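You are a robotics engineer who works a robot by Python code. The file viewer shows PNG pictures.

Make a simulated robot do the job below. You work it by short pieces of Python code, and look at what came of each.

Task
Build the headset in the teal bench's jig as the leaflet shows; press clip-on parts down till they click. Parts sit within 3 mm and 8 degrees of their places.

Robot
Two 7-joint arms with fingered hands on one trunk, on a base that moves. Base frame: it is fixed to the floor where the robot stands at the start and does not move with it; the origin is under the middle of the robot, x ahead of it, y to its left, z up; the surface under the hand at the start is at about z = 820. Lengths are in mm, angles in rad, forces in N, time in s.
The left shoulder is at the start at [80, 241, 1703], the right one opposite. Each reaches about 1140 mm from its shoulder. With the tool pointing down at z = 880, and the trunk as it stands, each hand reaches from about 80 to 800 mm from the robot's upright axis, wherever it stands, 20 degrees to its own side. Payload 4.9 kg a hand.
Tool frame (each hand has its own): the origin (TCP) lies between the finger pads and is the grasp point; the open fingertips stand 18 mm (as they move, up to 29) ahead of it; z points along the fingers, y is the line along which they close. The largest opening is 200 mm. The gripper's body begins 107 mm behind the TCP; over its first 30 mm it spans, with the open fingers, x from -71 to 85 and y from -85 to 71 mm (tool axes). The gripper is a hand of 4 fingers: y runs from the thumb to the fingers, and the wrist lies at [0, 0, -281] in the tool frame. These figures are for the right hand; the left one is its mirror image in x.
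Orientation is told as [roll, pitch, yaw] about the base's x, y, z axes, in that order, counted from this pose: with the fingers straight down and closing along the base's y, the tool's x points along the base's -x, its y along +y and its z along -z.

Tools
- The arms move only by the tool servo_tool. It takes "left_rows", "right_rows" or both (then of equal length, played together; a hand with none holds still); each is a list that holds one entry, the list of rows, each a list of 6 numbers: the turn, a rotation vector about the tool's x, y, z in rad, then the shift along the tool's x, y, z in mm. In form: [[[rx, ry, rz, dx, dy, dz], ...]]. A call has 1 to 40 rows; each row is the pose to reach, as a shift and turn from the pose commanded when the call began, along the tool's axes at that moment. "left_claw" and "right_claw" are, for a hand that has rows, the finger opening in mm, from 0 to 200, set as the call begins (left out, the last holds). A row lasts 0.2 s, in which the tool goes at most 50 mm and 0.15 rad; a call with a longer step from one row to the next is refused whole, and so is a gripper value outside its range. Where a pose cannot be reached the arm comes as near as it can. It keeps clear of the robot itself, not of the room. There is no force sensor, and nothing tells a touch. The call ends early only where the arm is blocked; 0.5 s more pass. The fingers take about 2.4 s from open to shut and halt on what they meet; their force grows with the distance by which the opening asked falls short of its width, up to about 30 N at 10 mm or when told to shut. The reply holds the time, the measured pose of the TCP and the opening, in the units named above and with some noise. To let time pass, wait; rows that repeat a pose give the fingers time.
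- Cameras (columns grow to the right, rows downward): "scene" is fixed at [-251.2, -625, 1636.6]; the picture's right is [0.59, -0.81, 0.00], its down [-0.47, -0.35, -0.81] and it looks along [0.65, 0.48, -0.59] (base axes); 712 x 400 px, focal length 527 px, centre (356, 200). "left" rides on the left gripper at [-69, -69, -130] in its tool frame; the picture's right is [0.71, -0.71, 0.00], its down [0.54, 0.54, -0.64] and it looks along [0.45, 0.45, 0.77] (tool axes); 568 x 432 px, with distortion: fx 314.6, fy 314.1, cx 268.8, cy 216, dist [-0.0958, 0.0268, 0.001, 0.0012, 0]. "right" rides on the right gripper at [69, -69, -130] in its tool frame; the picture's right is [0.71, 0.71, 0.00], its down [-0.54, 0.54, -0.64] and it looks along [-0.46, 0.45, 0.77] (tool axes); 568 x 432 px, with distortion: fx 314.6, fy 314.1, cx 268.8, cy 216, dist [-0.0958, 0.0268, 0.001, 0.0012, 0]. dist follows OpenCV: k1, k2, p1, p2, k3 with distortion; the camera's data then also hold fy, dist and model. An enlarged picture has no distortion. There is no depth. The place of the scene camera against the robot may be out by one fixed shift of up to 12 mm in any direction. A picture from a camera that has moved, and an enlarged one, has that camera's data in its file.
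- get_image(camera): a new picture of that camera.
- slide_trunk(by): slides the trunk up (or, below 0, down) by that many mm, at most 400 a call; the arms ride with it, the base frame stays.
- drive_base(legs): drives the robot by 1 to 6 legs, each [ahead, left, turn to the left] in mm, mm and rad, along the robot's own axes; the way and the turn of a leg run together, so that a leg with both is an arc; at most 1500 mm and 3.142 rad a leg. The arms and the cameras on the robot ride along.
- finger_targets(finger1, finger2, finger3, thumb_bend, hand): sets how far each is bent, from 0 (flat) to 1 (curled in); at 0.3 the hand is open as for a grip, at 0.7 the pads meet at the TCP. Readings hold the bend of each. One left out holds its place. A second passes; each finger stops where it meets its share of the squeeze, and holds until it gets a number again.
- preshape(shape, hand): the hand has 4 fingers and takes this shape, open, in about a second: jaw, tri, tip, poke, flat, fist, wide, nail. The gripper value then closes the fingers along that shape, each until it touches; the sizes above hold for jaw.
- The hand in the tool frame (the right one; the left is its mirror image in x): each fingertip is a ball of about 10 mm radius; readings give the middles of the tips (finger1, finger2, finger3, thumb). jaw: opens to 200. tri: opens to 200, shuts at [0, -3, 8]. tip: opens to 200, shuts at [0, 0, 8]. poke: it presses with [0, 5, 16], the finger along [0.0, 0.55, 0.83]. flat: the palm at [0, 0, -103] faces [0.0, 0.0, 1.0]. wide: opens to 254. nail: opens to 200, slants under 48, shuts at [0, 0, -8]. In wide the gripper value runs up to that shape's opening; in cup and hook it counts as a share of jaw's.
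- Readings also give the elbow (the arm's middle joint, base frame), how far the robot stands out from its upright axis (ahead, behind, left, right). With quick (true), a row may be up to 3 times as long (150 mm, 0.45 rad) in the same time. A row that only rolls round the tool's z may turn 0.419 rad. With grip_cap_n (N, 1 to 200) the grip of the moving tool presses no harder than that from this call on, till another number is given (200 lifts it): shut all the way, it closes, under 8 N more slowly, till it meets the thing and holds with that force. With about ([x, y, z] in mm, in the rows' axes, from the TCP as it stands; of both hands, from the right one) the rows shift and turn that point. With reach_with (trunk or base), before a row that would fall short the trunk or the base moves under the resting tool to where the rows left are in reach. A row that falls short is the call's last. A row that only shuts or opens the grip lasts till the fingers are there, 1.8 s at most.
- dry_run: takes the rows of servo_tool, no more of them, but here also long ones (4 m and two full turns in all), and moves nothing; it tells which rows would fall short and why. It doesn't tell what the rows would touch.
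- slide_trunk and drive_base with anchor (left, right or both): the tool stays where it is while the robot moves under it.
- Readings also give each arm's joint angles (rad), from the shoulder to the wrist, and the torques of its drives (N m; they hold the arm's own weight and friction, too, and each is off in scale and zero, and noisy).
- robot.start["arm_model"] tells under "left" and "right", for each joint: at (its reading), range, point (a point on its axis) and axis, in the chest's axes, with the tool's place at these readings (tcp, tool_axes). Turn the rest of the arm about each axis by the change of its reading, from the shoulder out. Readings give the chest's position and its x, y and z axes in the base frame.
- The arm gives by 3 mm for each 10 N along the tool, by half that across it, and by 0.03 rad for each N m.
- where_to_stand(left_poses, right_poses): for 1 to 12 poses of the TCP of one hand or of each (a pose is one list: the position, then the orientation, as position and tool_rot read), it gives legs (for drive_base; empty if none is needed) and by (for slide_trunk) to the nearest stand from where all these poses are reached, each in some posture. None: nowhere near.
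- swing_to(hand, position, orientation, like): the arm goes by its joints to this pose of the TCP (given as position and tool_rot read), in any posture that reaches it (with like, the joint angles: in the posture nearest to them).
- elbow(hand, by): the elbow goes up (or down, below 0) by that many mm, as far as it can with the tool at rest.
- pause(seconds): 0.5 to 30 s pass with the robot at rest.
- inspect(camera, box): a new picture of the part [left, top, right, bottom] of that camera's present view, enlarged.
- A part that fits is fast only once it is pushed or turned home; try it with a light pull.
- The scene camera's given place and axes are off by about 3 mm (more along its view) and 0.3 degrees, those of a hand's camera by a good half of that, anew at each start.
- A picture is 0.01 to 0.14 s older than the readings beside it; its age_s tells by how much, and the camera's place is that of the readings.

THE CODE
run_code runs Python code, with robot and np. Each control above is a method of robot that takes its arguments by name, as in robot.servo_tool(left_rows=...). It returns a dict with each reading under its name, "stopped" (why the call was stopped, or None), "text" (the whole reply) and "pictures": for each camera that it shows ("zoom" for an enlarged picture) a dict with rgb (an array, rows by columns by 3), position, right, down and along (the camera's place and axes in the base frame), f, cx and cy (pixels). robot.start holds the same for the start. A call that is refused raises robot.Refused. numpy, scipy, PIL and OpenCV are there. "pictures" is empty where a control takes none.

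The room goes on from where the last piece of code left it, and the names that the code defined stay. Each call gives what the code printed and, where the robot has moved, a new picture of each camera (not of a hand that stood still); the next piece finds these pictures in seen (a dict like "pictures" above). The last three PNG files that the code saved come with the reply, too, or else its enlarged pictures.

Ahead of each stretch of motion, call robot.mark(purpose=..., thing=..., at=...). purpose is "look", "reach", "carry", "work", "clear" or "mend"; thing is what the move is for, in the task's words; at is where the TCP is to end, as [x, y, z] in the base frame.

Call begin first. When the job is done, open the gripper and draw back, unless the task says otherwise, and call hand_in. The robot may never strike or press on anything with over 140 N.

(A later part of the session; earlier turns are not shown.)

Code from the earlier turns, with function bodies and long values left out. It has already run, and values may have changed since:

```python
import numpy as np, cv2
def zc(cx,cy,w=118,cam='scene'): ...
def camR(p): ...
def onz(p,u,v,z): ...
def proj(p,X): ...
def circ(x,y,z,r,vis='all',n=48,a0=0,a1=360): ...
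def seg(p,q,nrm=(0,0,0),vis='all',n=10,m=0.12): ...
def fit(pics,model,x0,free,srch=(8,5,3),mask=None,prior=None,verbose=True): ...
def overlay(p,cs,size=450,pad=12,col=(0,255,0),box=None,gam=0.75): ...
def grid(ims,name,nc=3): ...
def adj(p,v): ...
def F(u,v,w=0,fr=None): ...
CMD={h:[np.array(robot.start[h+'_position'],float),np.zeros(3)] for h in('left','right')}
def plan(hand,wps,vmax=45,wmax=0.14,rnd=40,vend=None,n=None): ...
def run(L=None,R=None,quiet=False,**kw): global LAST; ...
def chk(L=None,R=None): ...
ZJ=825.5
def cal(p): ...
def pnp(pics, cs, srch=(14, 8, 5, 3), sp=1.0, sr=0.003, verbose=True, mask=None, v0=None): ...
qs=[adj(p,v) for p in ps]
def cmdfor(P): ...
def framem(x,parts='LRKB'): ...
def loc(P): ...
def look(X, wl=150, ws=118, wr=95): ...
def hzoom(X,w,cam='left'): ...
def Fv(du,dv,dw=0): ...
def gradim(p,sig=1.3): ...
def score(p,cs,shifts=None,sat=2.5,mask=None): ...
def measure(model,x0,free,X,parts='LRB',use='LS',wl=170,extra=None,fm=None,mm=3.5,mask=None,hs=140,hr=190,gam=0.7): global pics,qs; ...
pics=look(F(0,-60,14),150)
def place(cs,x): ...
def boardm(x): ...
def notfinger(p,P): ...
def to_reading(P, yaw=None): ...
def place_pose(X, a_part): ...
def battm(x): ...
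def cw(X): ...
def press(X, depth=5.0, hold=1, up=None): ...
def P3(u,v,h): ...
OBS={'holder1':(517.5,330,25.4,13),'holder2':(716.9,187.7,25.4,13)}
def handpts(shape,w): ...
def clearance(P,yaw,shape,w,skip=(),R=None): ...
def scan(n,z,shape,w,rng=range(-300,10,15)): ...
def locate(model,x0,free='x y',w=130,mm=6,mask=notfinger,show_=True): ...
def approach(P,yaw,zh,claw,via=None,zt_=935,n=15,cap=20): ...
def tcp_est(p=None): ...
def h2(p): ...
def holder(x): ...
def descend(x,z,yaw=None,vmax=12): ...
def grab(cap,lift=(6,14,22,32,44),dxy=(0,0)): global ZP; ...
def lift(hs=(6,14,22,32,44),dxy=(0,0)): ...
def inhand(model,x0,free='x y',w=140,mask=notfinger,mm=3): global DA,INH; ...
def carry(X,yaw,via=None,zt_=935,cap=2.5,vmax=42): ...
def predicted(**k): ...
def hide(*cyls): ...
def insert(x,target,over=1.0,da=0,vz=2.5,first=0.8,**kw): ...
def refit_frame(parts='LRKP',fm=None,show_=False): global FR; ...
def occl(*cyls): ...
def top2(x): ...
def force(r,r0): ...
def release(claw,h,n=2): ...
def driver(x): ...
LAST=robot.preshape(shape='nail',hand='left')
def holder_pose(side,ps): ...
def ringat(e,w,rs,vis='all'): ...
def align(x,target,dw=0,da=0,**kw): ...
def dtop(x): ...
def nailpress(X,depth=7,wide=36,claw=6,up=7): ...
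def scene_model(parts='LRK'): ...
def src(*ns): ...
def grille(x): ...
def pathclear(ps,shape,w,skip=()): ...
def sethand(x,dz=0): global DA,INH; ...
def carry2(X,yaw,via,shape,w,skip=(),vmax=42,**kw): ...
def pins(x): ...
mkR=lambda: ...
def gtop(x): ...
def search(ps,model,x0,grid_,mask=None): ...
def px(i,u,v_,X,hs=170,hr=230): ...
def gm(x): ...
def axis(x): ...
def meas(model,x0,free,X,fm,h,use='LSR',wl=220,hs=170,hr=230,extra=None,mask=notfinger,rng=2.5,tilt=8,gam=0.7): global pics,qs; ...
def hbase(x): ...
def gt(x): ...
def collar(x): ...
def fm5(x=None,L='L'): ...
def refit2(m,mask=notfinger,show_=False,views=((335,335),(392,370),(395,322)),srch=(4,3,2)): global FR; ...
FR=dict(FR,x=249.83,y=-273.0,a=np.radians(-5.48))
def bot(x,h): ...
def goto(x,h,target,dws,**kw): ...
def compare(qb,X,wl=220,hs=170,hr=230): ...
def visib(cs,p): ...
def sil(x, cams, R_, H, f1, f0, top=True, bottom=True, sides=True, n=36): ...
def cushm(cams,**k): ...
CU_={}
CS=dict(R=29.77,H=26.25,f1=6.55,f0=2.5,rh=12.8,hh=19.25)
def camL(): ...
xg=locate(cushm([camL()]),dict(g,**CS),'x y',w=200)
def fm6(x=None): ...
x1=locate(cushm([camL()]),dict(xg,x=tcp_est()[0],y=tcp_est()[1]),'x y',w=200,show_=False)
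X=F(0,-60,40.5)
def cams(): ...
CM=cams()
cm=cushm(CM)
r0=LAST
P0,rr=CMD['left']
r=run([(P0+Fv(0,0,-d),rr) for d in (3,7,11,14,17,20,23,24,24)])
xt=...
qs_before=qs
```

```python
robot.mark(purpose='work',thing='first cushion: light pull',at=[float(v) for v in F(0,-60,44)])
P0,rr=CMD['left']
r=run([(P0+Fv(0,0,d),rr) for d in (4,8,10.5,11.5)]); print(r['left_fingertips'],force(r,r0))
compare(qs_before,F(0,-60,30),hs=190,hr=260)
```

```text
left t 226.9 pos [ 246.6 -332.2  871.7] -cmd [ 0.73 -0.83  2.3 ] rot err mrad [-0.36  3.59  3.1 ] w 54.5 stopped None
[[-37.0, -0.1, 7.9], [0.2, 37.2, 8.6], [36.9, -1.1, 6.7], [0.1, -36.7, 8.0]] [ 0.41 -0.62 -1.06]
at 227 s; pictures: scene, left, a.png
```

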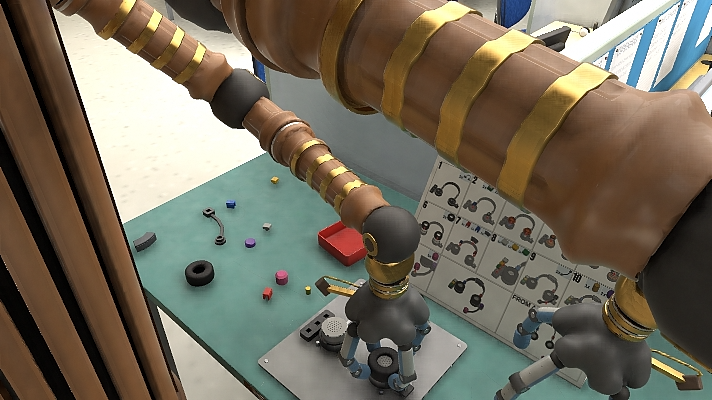

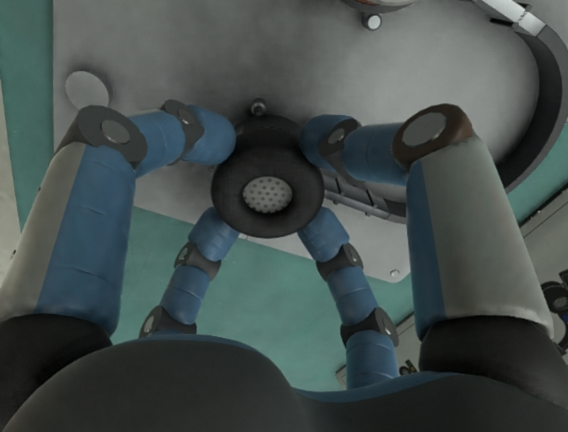

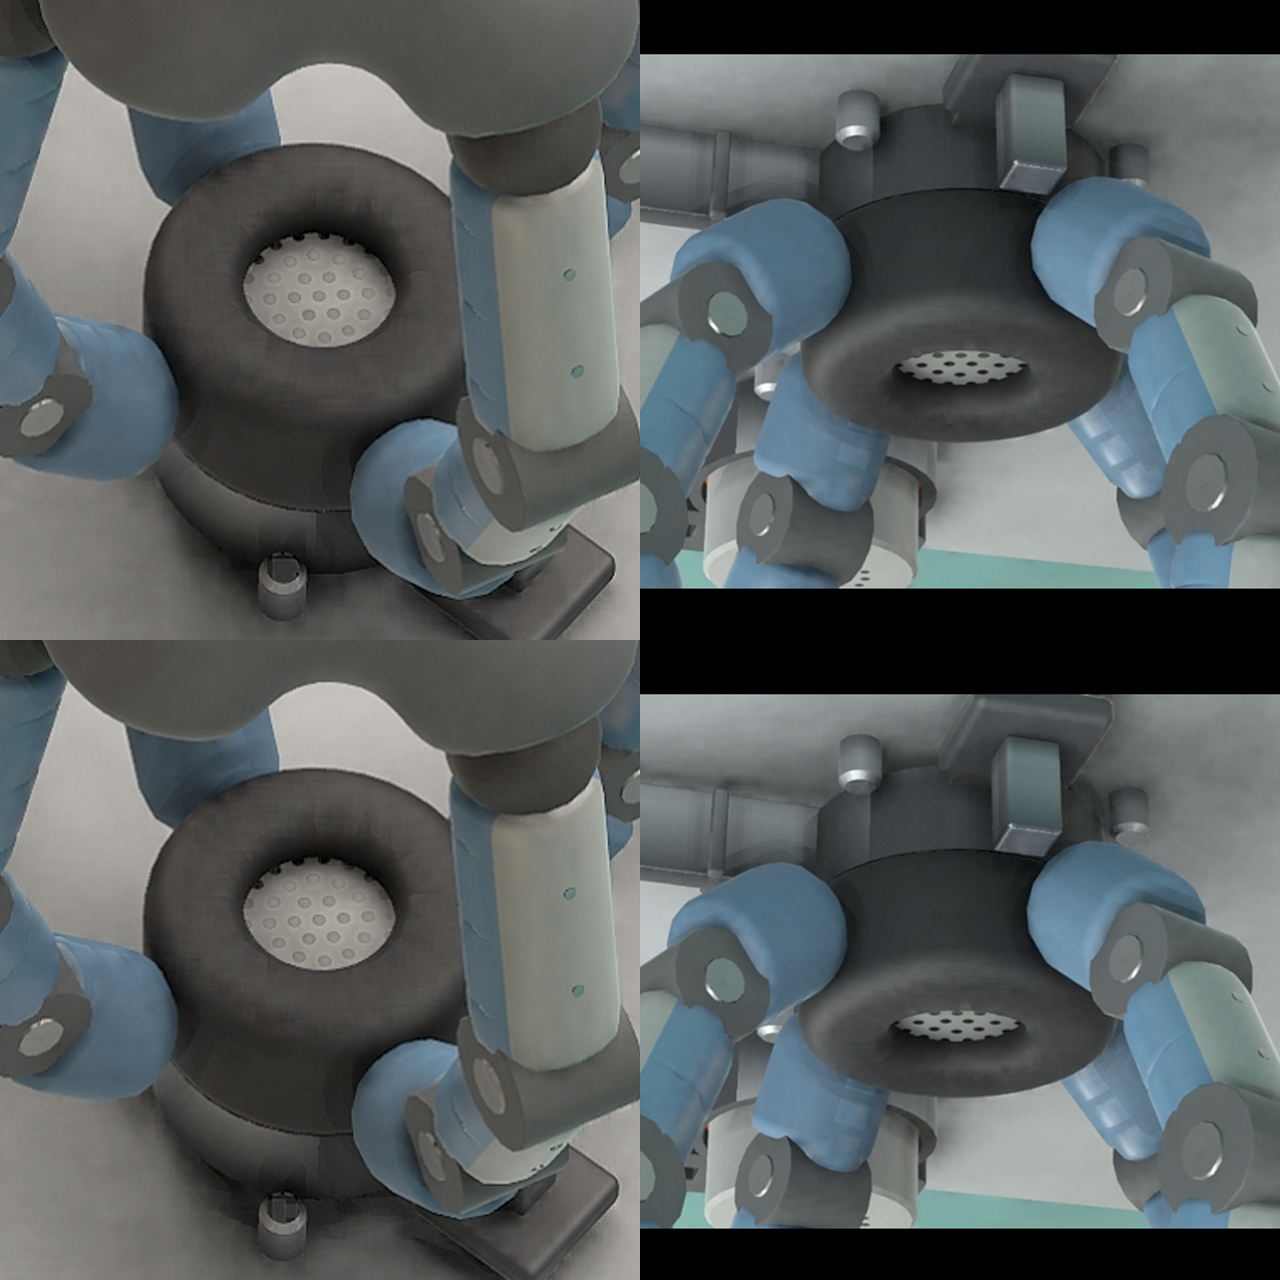

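```python
P0,rr=CMD['left']
robot.mark(purpose='clear',thing='first cushion',at=[float(v) for v in F(0,-60,85)])
r=run([(P0+Fv(0,0,-2.5),rr),(P0+Fv(0,0,-4.3),rr)])
P0,rr=CMD['left']
g=CU_['cush1']; Y=np.radians(-190)
r=run([(P0,rr),(P0,rr),(P0+[0,0,1.5],rr),(P0+[0,0,7],rr),(P0+[0,0,20],rr),(P0+[0,0,38],rr)],left_claw=78,grip_cap_n=20)
robot.mark(purpose='reach',thing='second cushion',at=[g['x'],g['y'],843])
T=cmdfor([g['x']+1.5,g['y'],874]); P0,rr=CMD['left']
ps=plan('left',[(P0+[0,35,22],rr),(np.r_[T[:2]-[0,40],920],(0,0,Y)),(np.r_[T[:2],895],(0,0,Y)),(T,(0,0,Y))],rnd=50)
print(len(ps),min(pathclear(ps,'jaw',78,('cush1',))),chk(ps)[:25])
r=run(ps); print(r['left_fingertips'])
xg=locate(cushm([camL()]),dict(g,**CS),'x y',w=200); print(tcp_est())
def cushat(v,x,cams_): return cushm(cams_,bottom=False)(dict(CS,tx=0,ty=0,**dict(zip('xyz',F(0,v,17.9,x)))))
def fm7(x=None,cams_=None):
    x=x or FR; v=60
    return framem(x,'KPB')+[circ(*F(0,v,37,x),23.25),circ(*F(0,v,35.7,x),24.35,'nearw'),circ(*F(0,v,17.9,x),28.93,'nearw')]+cushat(-60,x,cams_ or CM[1:])
pf=refit2(fm7,None,True)
```

```text
left t 227.5 pos [ 244.5 -330.8  868.2] -cmd [-1.37  0.57  3.1 ] rot err mrad [1.4  2.65 3.1 ] w 54.5 stopped None
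left t 230.2 pos [ 245.  -332.3  903.9] -cmd [-0.87 -0.93  0.8 ] rot err mrad [0.47 0.88 3.1 ] w 77.5 stopped None
13 (65.0, 'foam') every row is in reach
lef
left t 235.0 pos [223.3 128.6 875.7] -cmd [-0.56 -1.04  2.7 ] rot err mrad [-1.62  2.32 -1.06] w 77.6 stopped None
[[-49.0, 0.1, 7.3], [0.4, 49.2, 8.2], [48.8, -0.4, 7.4], [0.6, -48.8, 8.0]]
{'x': 221.61, 'y': 130.9} n 90 inl 0.78
[222.91 128.99 874.67]
{'x': 248.82, 'y': -272.09, 'a': np.float64(-5.67)} n 488 inl 0.86
at 235 s; pictures: scene, left, a.png, b.png
```

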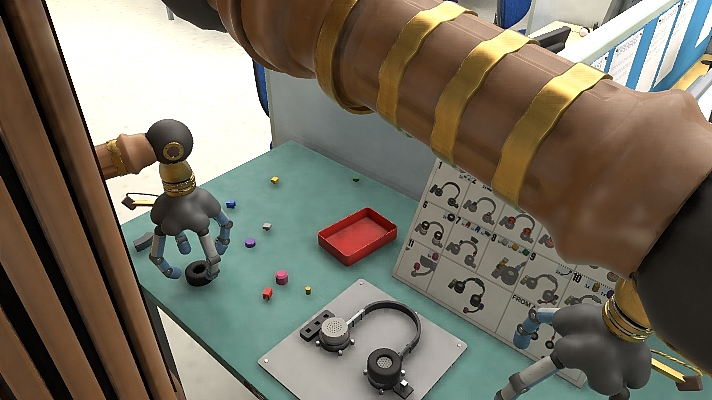

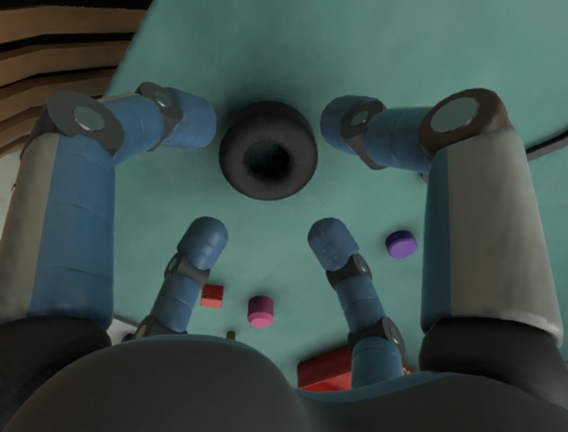

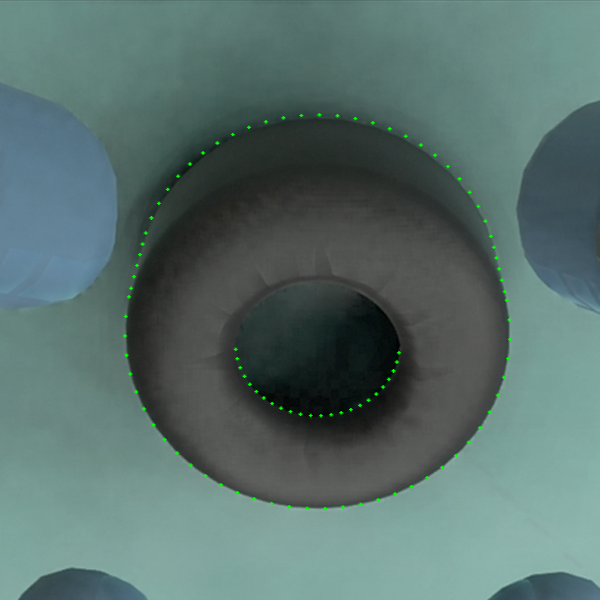

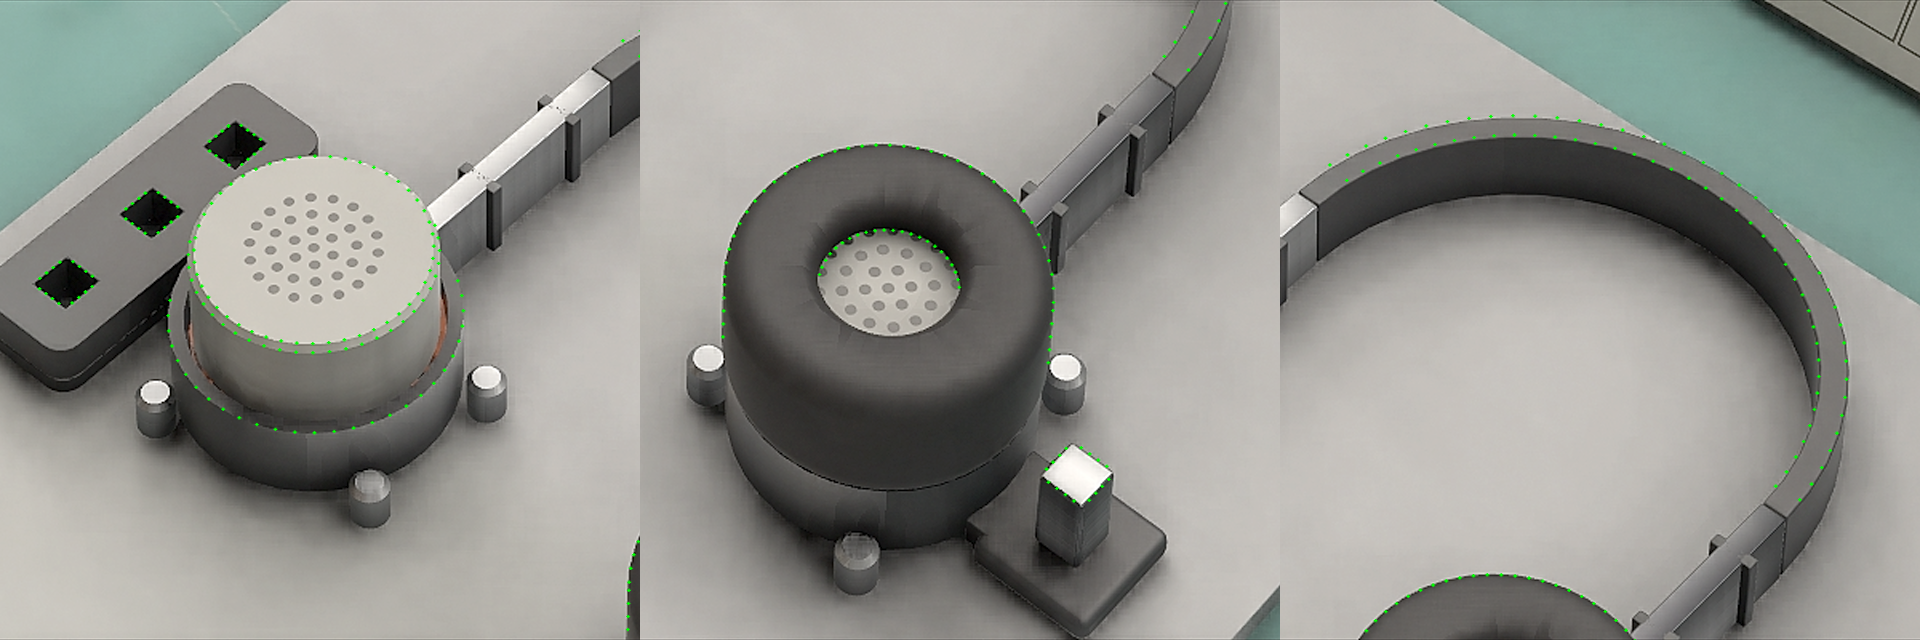

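```python
PF=pf
rz=[hzoom(X,110,'right') for X in (F(0,-70,18),F(0,70,18),F(70,-50,15),F(70,60,15),F(130,0,15),F(-90,-55,4))]
vR=pnp(rz,fm7(),srch=(8,5,3,2),sp=2,sr=0.004,v0=np.array([1,1.4,-1.5,0.002,0.003,-0.002]))
RZ=[adj(q,vR) for q in rz]
grid([overlay(q,fm7(),568,box=(284,216,284),gam=0.6) for q in RZ],'a.png',3)
print(proj(PF[0],F(0,60,0)))
```

```text
pnp [-1.81  2.56  0.14] [ -0.73 -10.02  -1.78] n 707 inl 0.85
[354.56 233.01]
at 235 s; pictures: a.png
```

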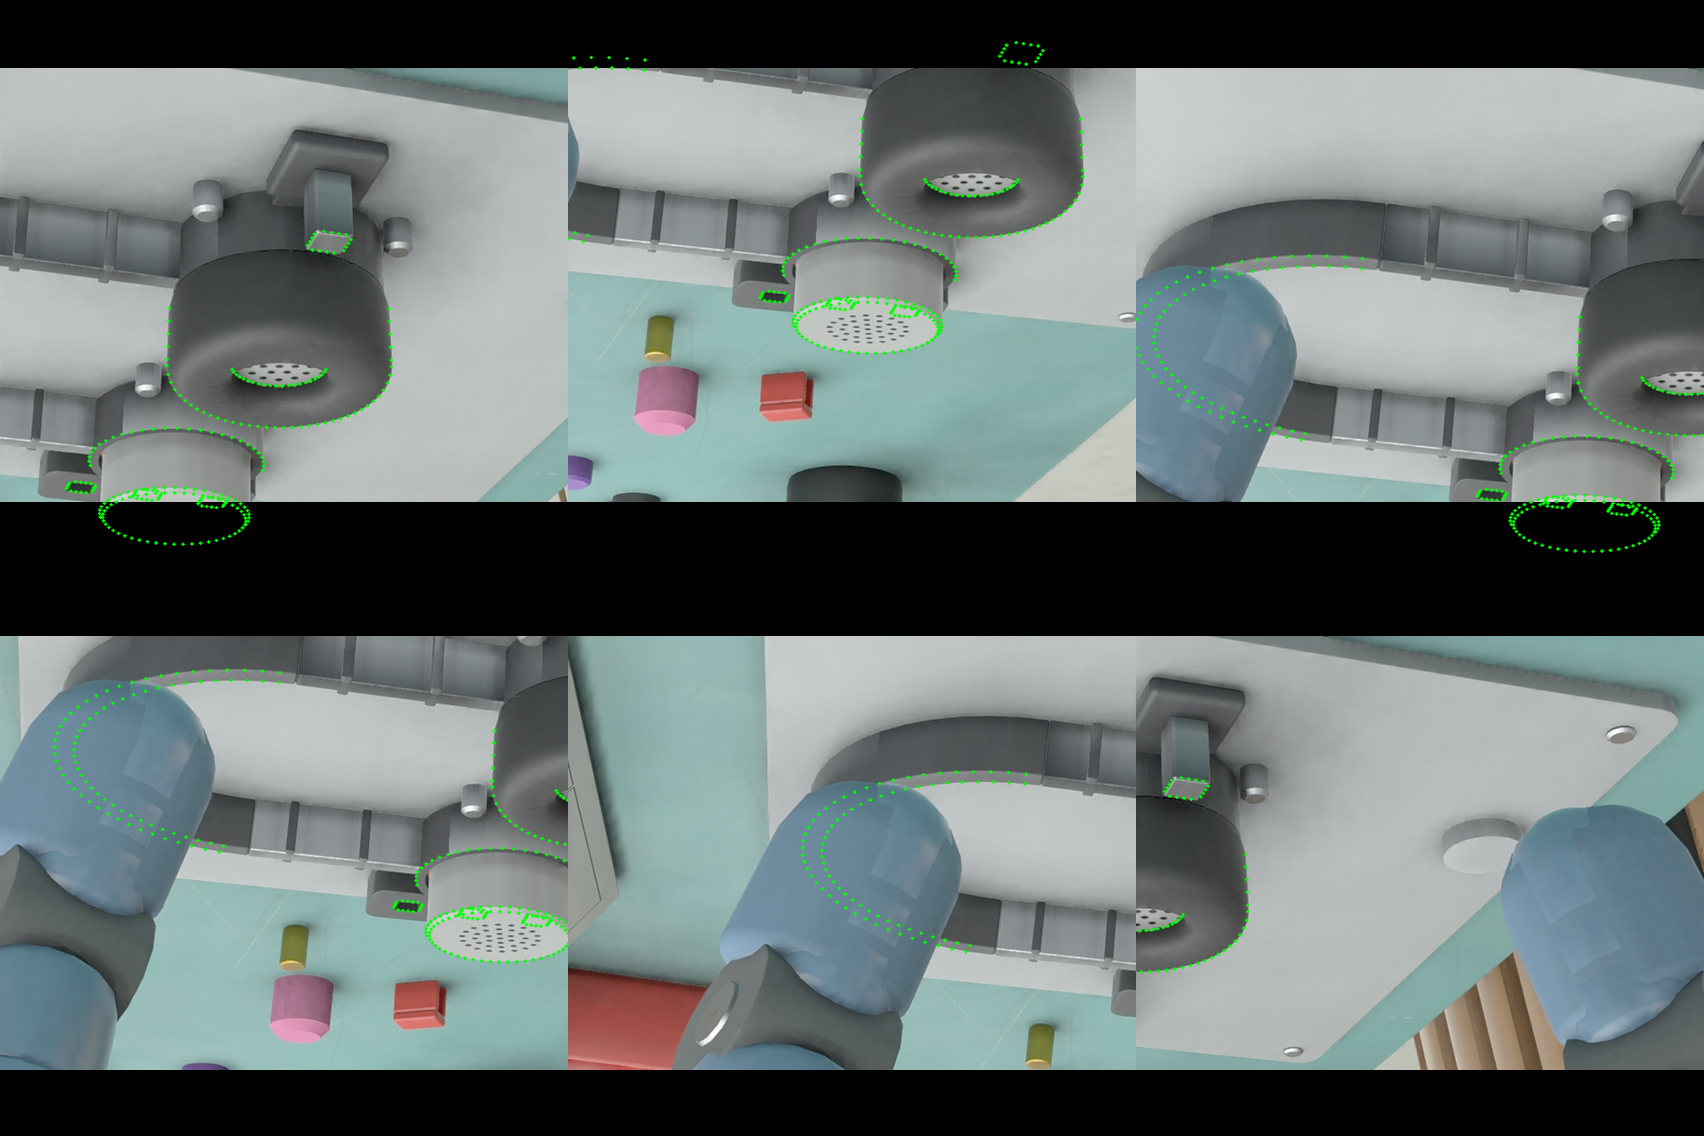

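```python
def pin(x): return [circ(x['x'],x['y'],ZJ+x['h'],x['rt'],n=20),circ(x['x'],x['y'],ZJ+x['h']-x['c'],x['r'],'nearw',n=20),circ(x['x'],x['y'],ZJ,x['r'],'near',n=20)]
PINS=[]
for i,u,v_ in ((0,155,393),(0,370,483),(0,487,378),(1,67,358),(1,216,547),(1,426,368)):
    P=onz(PF[i],156+u*400/640,v_*400/640,ZJ+10); x0=dict(x=P[0],y=P[1],h=10,rt=2.9,r=4,c=1.2)
    x=fit([PF[i]],pin,x0,'x y h rt r',srch=(5,3,2),verbose=True); PINS.append(x); print(loc([x['x'],x['y'],ZJ]))
FD=dict(r1=47.4,r2=71.8,rt=2.0,rw=11,rz=16,bw2=5,bz=17.9)
def barm(x,sides=(60,-60)):
    f=lambda u,v,w:F(u,v,w,x); out=[]; U=f(1,0,0)-f(0,0,0); V=f(0,1,0)-f(0,0,0)
    for v in sides:
        for s_ in(-1,1):
            for a,b in((34,x['r1']-2),(x['r1']+2,x['r2']-2),(x['r2']+2,83)):
                out.append(seg(f(a,v+s_*x['bw2']/2,x['bz']),f(b,v+s_*x['bw2']/2,x['bz']),s_*V,'all',5))
                out.append(seg(f(a,v+s_*x['bw2']/2,0),f(b,v+s_*x['bw2']/2,0),s_*V,'near',3))
            for u in(x['r1'],x['r2']):
                for t in(-1,1): out.append(seg(f(u+t*x['rt']/2,v+s_*x['rw']/2,1),f(u+t*x['rt']/2,v+s_*x['rw']/2,x['rz']),s_*V,'near',4))
                out.append(seg(f(u-x['rt']/2,v+s_*x['rw']/2,x['rz']),f(u+x['rt']/2,v+s_*x['rw']/2,x['rz']),s_*V,'all',2,0.3))
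                out.append(seg(f(u-x['rt']/2,v+s_*x['rw']/2,0),f(u+x['rt']/2,v+s_*x['rw']/2,0),s_*V,'near',2,0.3))
    return out
zz=[cal(zc(*proj(cal(seen['scene']),F(60,v,10)),118)) for v in(60,-60)]
xb_=fit(zz+[RZ[2],RZ[3]],barm,dict(FR,**FD),'r1 r2 rt rw rz bw2 bz',srch=(5,4,3,2))
grid([overlay(zz[0],barm(xb_,(60,)),640,pad=5),overlay(zz[1],barm(xb_,(-60,)),640,pad=5),overlay(RZ[2],barm(xb_),640,pad=5)],'a.png',3)
grid([overlay(PF[0],sum([pin(x) for x in PINS[:3]],[]),700),overlay(PF[1],sum([pin(x) for x in PINS[3:]],[]),700)],'b.png',2)
```

```text
{'x': 226.51, 'y': -194.45, 'h': 9.08, 'rt': 2.75, 'r': 3.91} n 40 inl 1.00
[-29.88  75.05   0.  ]
{'x': 234.43, 'y': -241.12, 'h': 8.99, 'rt': 2.8, 'r': 3.96} n 40 inl 0.93
[-17.38  29.39   0.  ]
{'x': 267.74, 'y': -244.41, 'h': 9.05, 'rt': 2.73, 'r': 3.88} n 40 inl 1.00
[16.09 29.42  0.  ]
{'x': 228.51, 'y': -302.44, 'h': 8.87, 'rt': 2.76, 'r': 3.97} n 41 inl 0.95
[-17.2  -32.21   0.  ]
{'x': 211.87, 'y': -346.84, 'h': 8.95, 'rt': 2.69, 'r': 4.0} n 39 inl 1.00
[-29.38 -78.04   0.  ]
{'x': 265.92, 'y': -356.91, 'h': 8.96, 'rt': 2.74, 'r': 3.95} n 42 inl 1.00
[ 25.41 -82.71   0.  ]
{'r1': 48.09, 'r2': 72.24, 'rt': 2.95, 'rw': 9.78, 'rz': 17.34, 'bw2': 6.23, 'bz': 17.28} n 428 inl 0.78
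at 235 s; pictures: a.png, b.png
```

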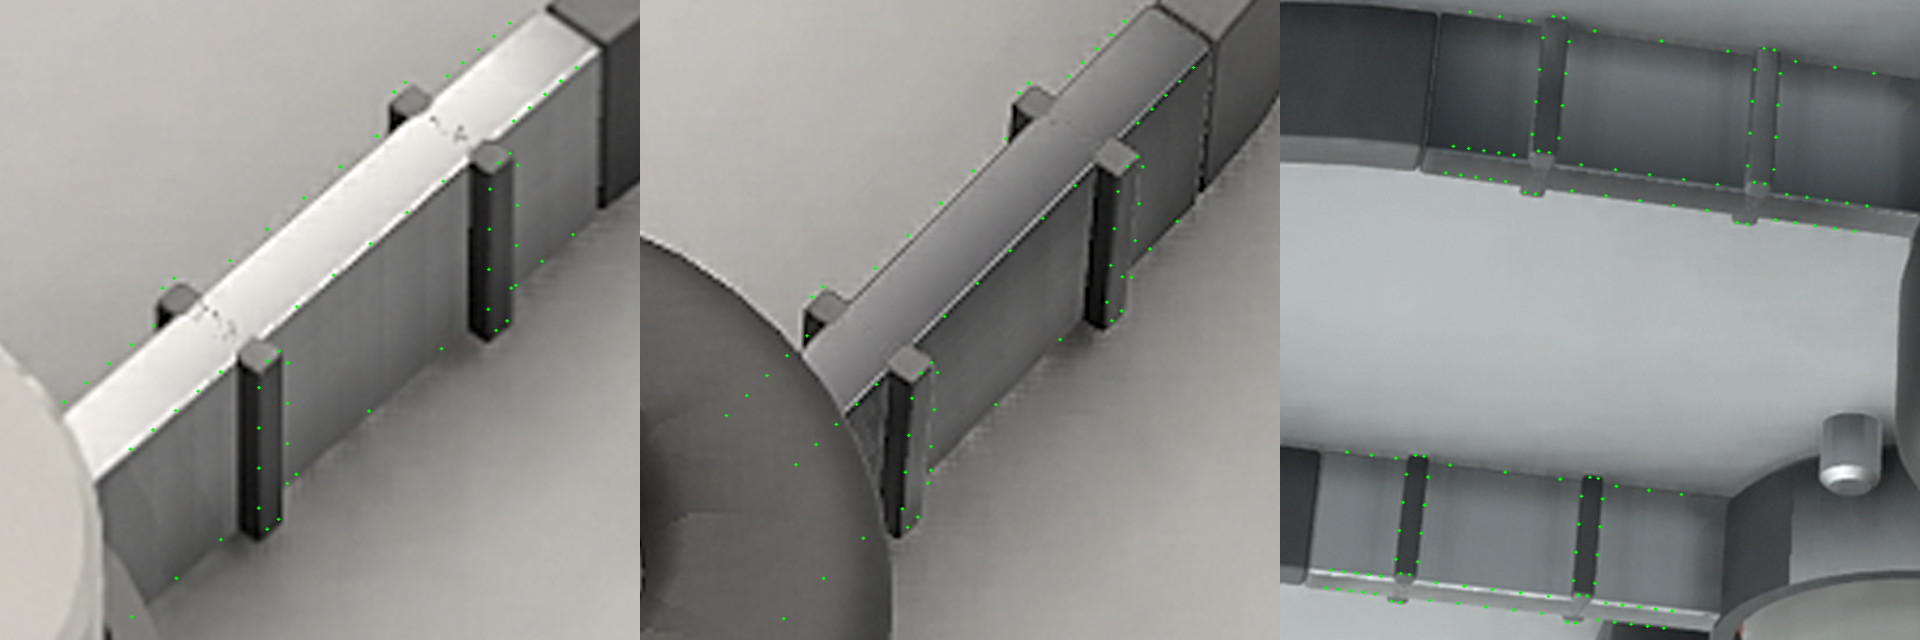

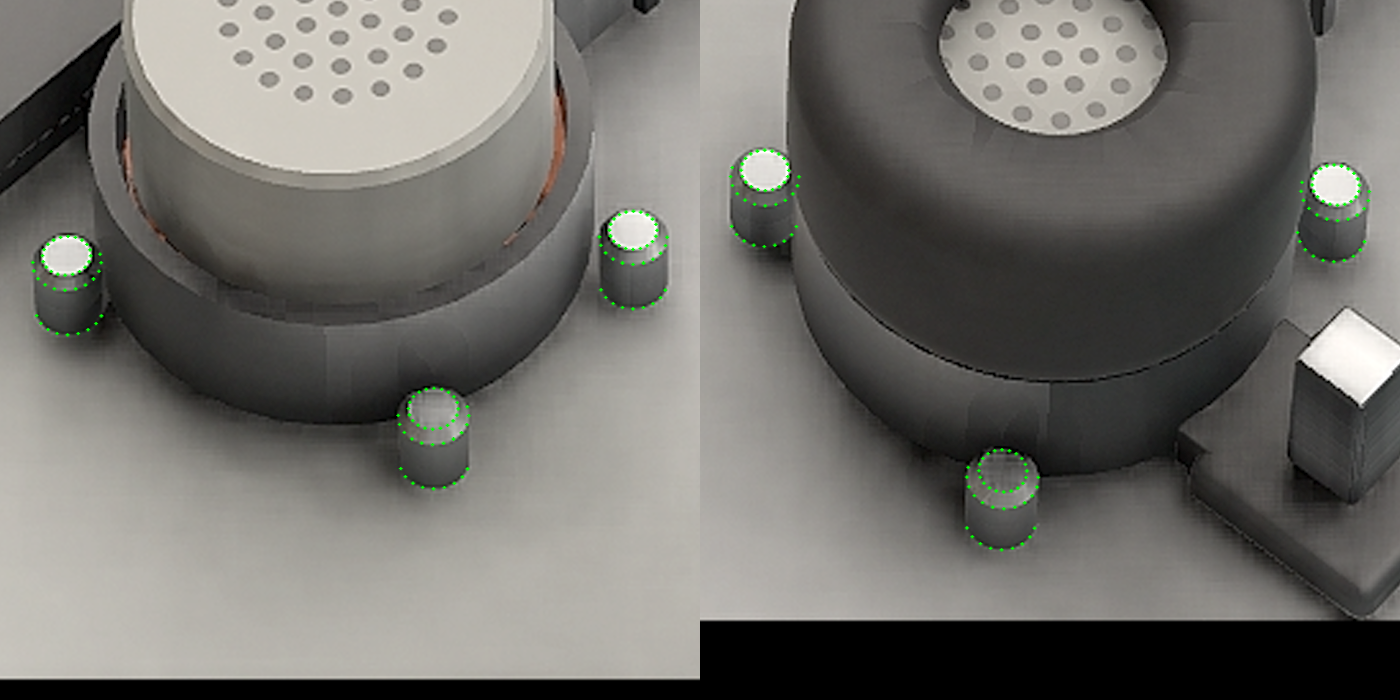

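```python
for x in PINS: x.update(h=9.0,rt=2.75,r=3.95)
PM=sum([pin(x)[:2] for x in PINS],[])
r=descend(xg,843.3)
grab(10); OBS.pop('cush1')
x1=locate(cushm([camL()]),dict(xg,x=tcp_est()[0],y=tcp_est()[1]),'x y',w=200,show_=False)
sethand(x1,0.0)
X=F(0,60,40.5); robot.mark(purpose='carry',thing='second cushion',at=[float(v) for v in X+[0,0,2]])
P0,rr=CMD['left']
r=carry2(X,np.radians(-187),[(P0+[2,-10,90],rr)],'jaw',55)
CM=cams(); cm=cushm(CM)
def meas(model,x0,free,X,fm,h,use='LSR',wl=220,hs=170,hr=230,extra=None,mask=notfinger,rng=2.5,tilt=8,gam=0.7,fmask=None,da=0):
    global pics,qs
    pics=look(X,wl); ex_=[hzoom(E,170) for E in (extra or [])]; fmask=fmask or notfinger
    def reg(ps,sp,mm=3.5):
        # coarse shift shared by all the pictures of that camera, then a rigid correction
        p=ps[0]; R=camR(p); g=np.arange(-mm,mm+.01,0.25); S_=np.stack(np.meshgrid(g,g),-1).reshape(-1,2); D_=S_[:,:1]*R[0]+S_[:,1:]*R[1]; sc=0
        for i,q in enumerate(ps):
            Y=X if i==0 else np.array(extra[i-1]); sc=sc+score(q,fm,proj(q,Y+D_)-proj(q,Y),mask=fmask)
        return pnp(ps,fm,srch=(5,4,3,2),sp=sp,sr=0.004,v0=np.r_[-D_[sc.argmax()],0,0,0],mask=fmask)
    qL=adj(pics[0],reg([pics[0]]+ex_,1.2)); qR=adj(pics[2],reg([pics[2]],2)); qs=[qL,pics[1],qR]
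    ps=[qs['LSR'.index(c)] for c in use]; x=dict(x0)
    for it in range(2):
        x=search(ps,model,x,{k:np.arange(-rng,rng+.01,rng/4) for k in 'xyz' if k in free.split()},mask)
        if 'tx' in free: x=search(ps,model,x,{k:np.radians(np.arange(-tilt,tilt+.01,1.)) for k in('tx','ty')},mask)
        if da: x=search(ps,model,x,{'a':np.radians(np.arange(-da,da+.01,1.))},mask)
        rng/=2; tilt/=2
    x=fit(ps,model,x,free,mask=mask,srch=(4,3,2)); C=np.array([x[k] for k in 'xyz'])
    print('top',loc(C),'bottom',loc(C-h*axis(x)),'turn',round(np.degrees(x.get('a',FR['a'])-FR['a']),2))
    c2=fm+model(x)
    grid([overlay(qs[0],c2,640,box=(284,216,216),gam=gam),overlay(qs[1],c2,640,box=(*proj(qs[1],X),hs),gam=gam),overlay(qs[2],c2,640,box=(*proj(qs[2],X),hr),gam=gam)],'a.png',3)
    return x
xp_=predicted(**CS)
hold_=lambda x,r_,h: (x['x'],x['y'],r_,x['z'],x['z']+h)
xt=meas(cm,xp_,'x y z tx ty',F(0,60,42),fm7(FR,CM)+PM,0,extra=[F(0,-60,25),F(110,30,18),F(-10,100,12)],tilt=2,use='LSR',wl=240,hs=190,hr=260,gam=0.55,fmask=hide(hold_(xp_,29.8,25)))
```

```text
left t 236.5 pos [220.9 131.4 842.3] -cmd [-1.66 -0.15  0.67] rot err mrad [ 0.35  1.97 -1.06] w 77.6 stopped None
left t 237.9 pos [220.9 131.4 842.4] -cmd [-1.66 -0.15  0.77] rot err mrad [ 0.35  1.97 -1.06] w 51.0 stopped None
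[[-35.6, -0.6, 8.7], [0.8, 38.8, 8.5], [39.2, 0.2, 8.0], [-0.3, -33.7, 8.4]] [-1.4, -1.83, -1.61, 8.27, -0.33, 0.06, 0.13]
{'x': 221.8, 'y': 128.95} n 63 inl 0.89
in hand [ 1.25  1.94 22.97] 190.0
16 rows, least clearance (71.0, 'boom5')
left t 241.4 pos [ 256.3 -211.4  890.8] -cmd [-1.14 -0.9   2.63] rot err mrad [-1.12 -0.87 -1.42] w 51.0 stopped None
[[-35.7, 0.4, 7.3], [0.8, 39.8, 8.0], [38.2, -0.4, 8.6], [0.4, -33.8, 8.1]] [-1.88, 11.49, -0.33, 8.14, -0.32, 0.02, 0.1]
pnp [-2.58 -1.09  2.68] [ 6.92 -2.35 -1.13] n 296 inl 0.79
pnp [ 0.33  2.85 -2.75] [ 2.63  3.98 -2.99] n 185 inl 0.77
{'x': 256.02, 'y': -213.31, 'z': 866.83, 'tx': np.float64(-0.33), 'ty': np.float64(0.99)} n 142 inl 0.74
top [ 1.35 59.21 41.33] bottom [ 1.35 59.21 41.33] turn 8.67
at 241 s; pictures: scene, left, a.png
```

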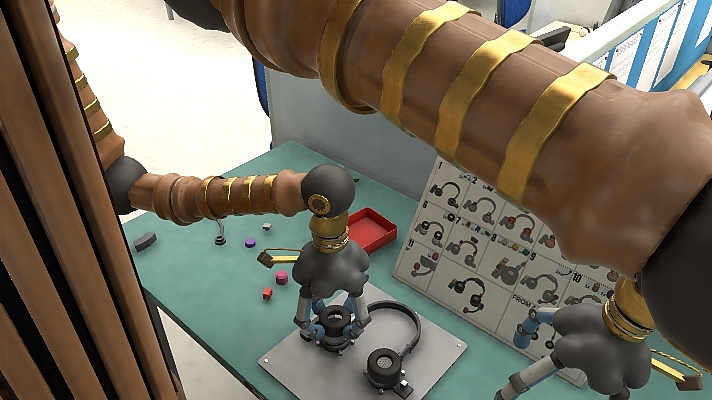

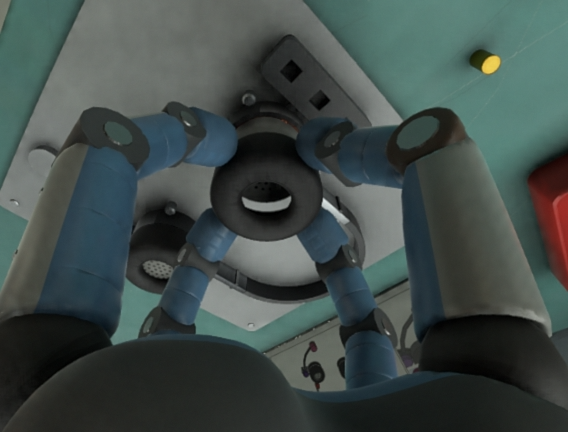

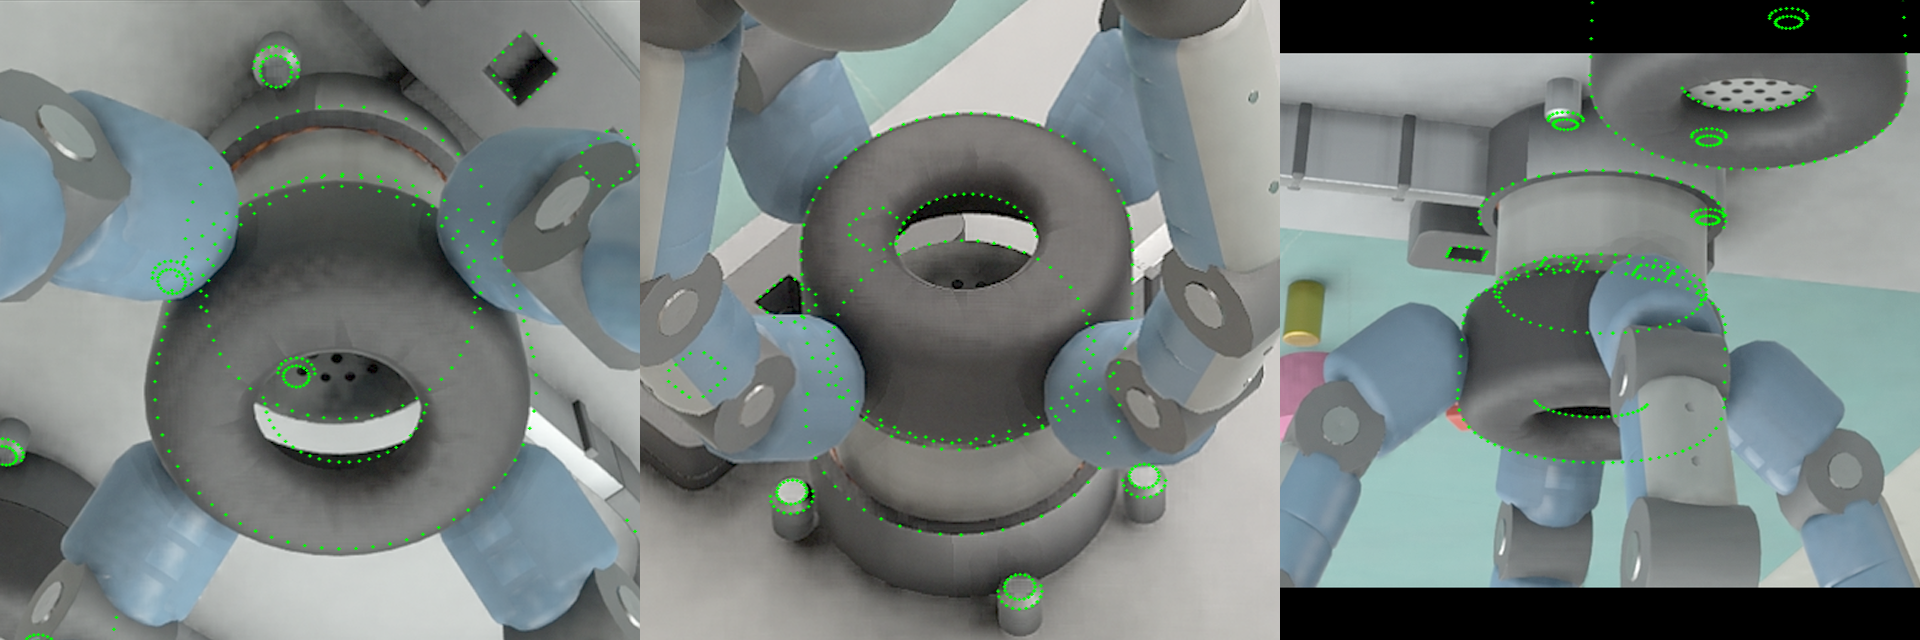

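```python
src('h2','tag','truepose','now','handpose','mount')
X=F(0,60,42); fm=fm7(FR,CM)+PM; fk_=hide(hold_(xp_,29.8,25),(*F(0,-60)[:2],29.8,ZJ+18,ZJ+42),(*F(0,60)[:2],24,ZJ+18,ZJ+36))
Es=[X,F(0,-60,25),F(110,30,18),F(-10,100,12)]
ps=[hzoom(E,w_) for E,w_ in zip(Es,(240,170,170,170))]
for q in ps: print(q['position'],q['along'])
v=pnp(ps,fm,srch=(12,8,5,3,2),sp=2,sr=0.006,v0=np.array([-2,1,-1,0,0,0.]),mask=fk_)
grid([overlay(adj(q,v),fm+cm(xt),568,box=(284,216,284),gam=0.6) for q in ps],'a.png',2)
```

```text
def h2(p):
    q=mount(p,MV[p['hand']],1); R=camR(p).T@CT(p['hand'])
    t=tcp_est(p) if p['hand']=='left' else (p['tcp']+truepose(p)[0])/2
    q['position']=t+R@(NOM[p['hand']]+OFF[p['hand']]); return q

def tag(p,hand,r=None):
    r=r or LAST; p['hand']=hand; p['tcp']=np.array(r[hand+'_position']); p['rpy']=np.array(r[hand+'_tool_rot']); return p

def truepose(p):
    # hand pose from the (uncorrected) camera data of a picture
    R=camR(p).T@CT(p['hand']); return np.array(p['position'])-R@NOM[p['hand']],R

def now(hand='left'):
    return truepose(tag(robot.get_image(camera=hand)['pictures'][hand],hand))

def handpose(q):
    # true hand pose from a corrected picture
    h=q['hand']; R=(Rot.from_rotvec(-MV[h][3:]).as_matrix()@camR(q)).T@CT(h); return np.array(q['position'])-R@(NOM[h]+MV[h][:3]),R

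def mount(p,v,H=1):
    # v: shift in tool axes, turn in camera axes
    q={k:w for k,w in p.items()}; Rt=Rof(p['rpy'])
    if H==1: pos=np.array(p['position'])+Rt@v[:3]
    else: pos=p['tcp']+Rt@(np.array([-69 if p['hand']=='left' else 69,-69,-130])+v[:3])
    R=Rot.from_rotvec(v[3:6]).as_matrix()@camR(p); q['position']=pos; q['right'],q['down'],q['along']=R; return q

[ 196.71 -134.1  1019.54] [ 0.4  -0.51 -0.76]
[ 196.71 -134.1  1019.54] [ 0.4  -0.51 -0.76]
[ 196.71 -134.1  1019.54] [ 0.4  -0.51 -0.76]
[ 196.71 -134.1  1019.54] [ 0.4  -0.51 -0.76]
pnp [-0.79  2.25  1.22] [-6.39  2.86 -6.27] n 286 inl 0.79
at 241 s; pictures: a.png
```

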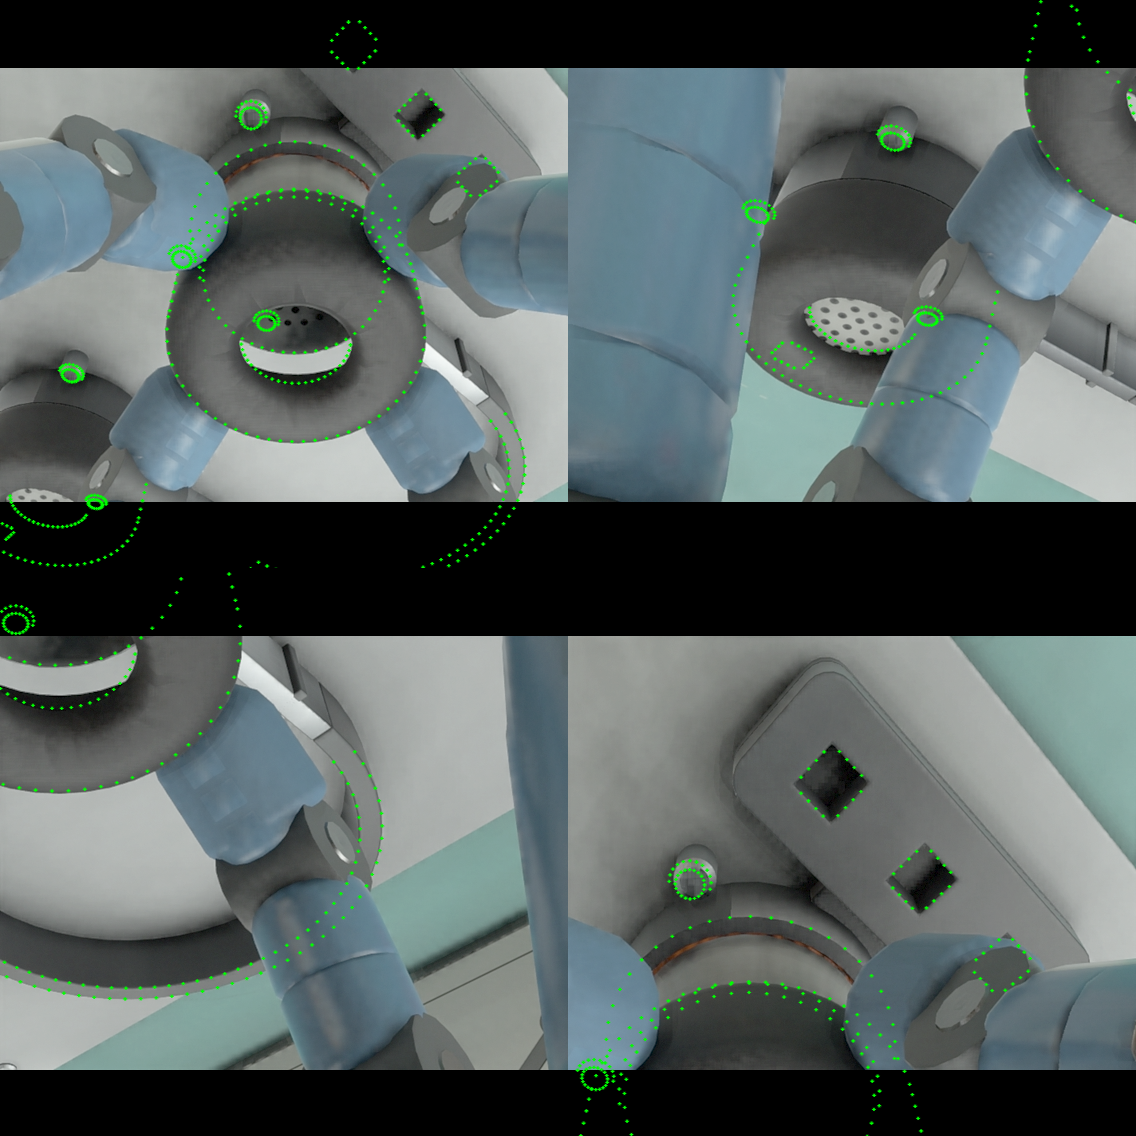

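```python
def reg(ps,fm,Xs,fmask,sp=2,sr=0.006,mm=3.5):
    p=ps[0]; R=camR(p); g=np.arange(-mm,mm+.01,0.25); S_=np.stack(np.meshgrid(g,g),-1).reshape(-1,2); D_=S_[:,:1]*R[0]+S_[:,1:]*R[1]
    sc=sum(score(q,fm,proj(q,np.array(Y)+D_)-proj(q,Y),mask=fmask) for q,Y in zip(ps,Xs)); best=None
    for v0,sr_ in ((np.r_[-D_[sc.argmax()],0,0,0],(5,4,3,2)),(np.r_[-D_[sc.argmax()],0,0,0],(12,8,5,3,2)),(np.array([-1.5,1,-0.5,0,0,0.]),(12,8,5,3,2)),(np.array([-1.5,1,-0.5,0,0,0.]),(18,12,8,5,3,2))):
        v=pnp(ps,fm,srch=sr_,sp=sp,sr=sr,v0=v0,mask=fmask,verbose=False); s_=sum(score(adj(q,v),fm,mask=fmask)[0] for q in ps)
        if best is None or s_>best[0]: best=(s_,v)
    print('reg',best[1][:3],best[1][3:]*1000,round(best[0])); return best[1]
def meas(model,x0,free,X,fm,h=0,use='LSR',wl=220,hs=170,hr=230,extra=None,extraR=None,mask=notfinger,rng=2.5,tilt=8,gam=0.7,fmask=None,da=0,wr=95):
    global pics,qs
    pics=look(X,wl,wr=wr); extra=extra or []; extraR=extraR or []; fmask=fmask or notfinger
    ex_=[hzoom(E,170) for E in extra]; exR=[hzoom(E,110,'right') for E in extraR]
    for q in [pics[0],pics[2]]+ex_+exR: gradim(q); notfinger(q,X[None])
    qL=adj(pics[0],reg([pics[0]]+ex_,fm,[X]+extra,fmask)); qR=adj(pics[2],reg([pics[2]]+exR,fm,[X]+extraR,fmask)); qs=[qL,pics[1],qR]
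    ps=[qs['LSR'.index(c)] for c in use]; x=dict(x0)
    for it in range(2):
        x=search(ps,model,x,{k:np.arange(-rng,rng+.01,rng/4) for k in 'xyz' if k in free.split()},mask)
        if 'tx' in free: x=search(ps,model,x,{k:np.radians(np.arange(-tilt,tilt+.01,1.)) for k in('tx','ty')},mask)
        if da: x=search(ps,model,x,{'a':np.radians(np.arange(-da,da+.01,1.))},mask)
        rng/=2; tilt/=2
    x=fit(ps,model,x,free,mask=mask,srch=(4,3,2)); C=np.array([x[k] for k in 'xyz'])
    print('origin',loc(C),'bottom',loc(C-h*axis(x)),'turn',round(np.degrees(x.get('a',FR['a'])-FR['a']),2))
    c2=fm+model(x)
    grid([overlay(qs[0],c2,640,box=(284,216,216),gam=gam),overlay(qs[1],c2,640,box=(*proj(qs[1],X),hs),gam=gam),overlay(qs[2],c2,640,box=(*proj(qs[2],X),hr),gam=gam)],'a.png',3)
    return x
kw6=dict(extra=[F(0,-60,25),F(110,30,18),F(-10,100,12)],extraR=[F(0,-80,20)],wl=240,hs=190,hr=260,gam=0.55)
xt=meas(cm,xt,'x y z tx ty',X,fm,tilt=2,fmask=fk_,rng=1.5,**kw6)
```

```text
reg [-2.5  -0.96  2.7 ] [ 6.47 -1.94 -1.29] 257
reg [-2.2   5.59 -3.16] [ 1.51  0.1  -5.75] 239
{'x': 255.05, 'y': -214.27, 'z': 868.46, 'tx': np.float64(-0.7), 'ty': np.float64(1.25)} n 143 inl 0.78
origin [ 0.48 58.15 42.96] bottom [ 0.48 58.15 42.96] turn 8.67
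at 241 s; pictures: a.png
```

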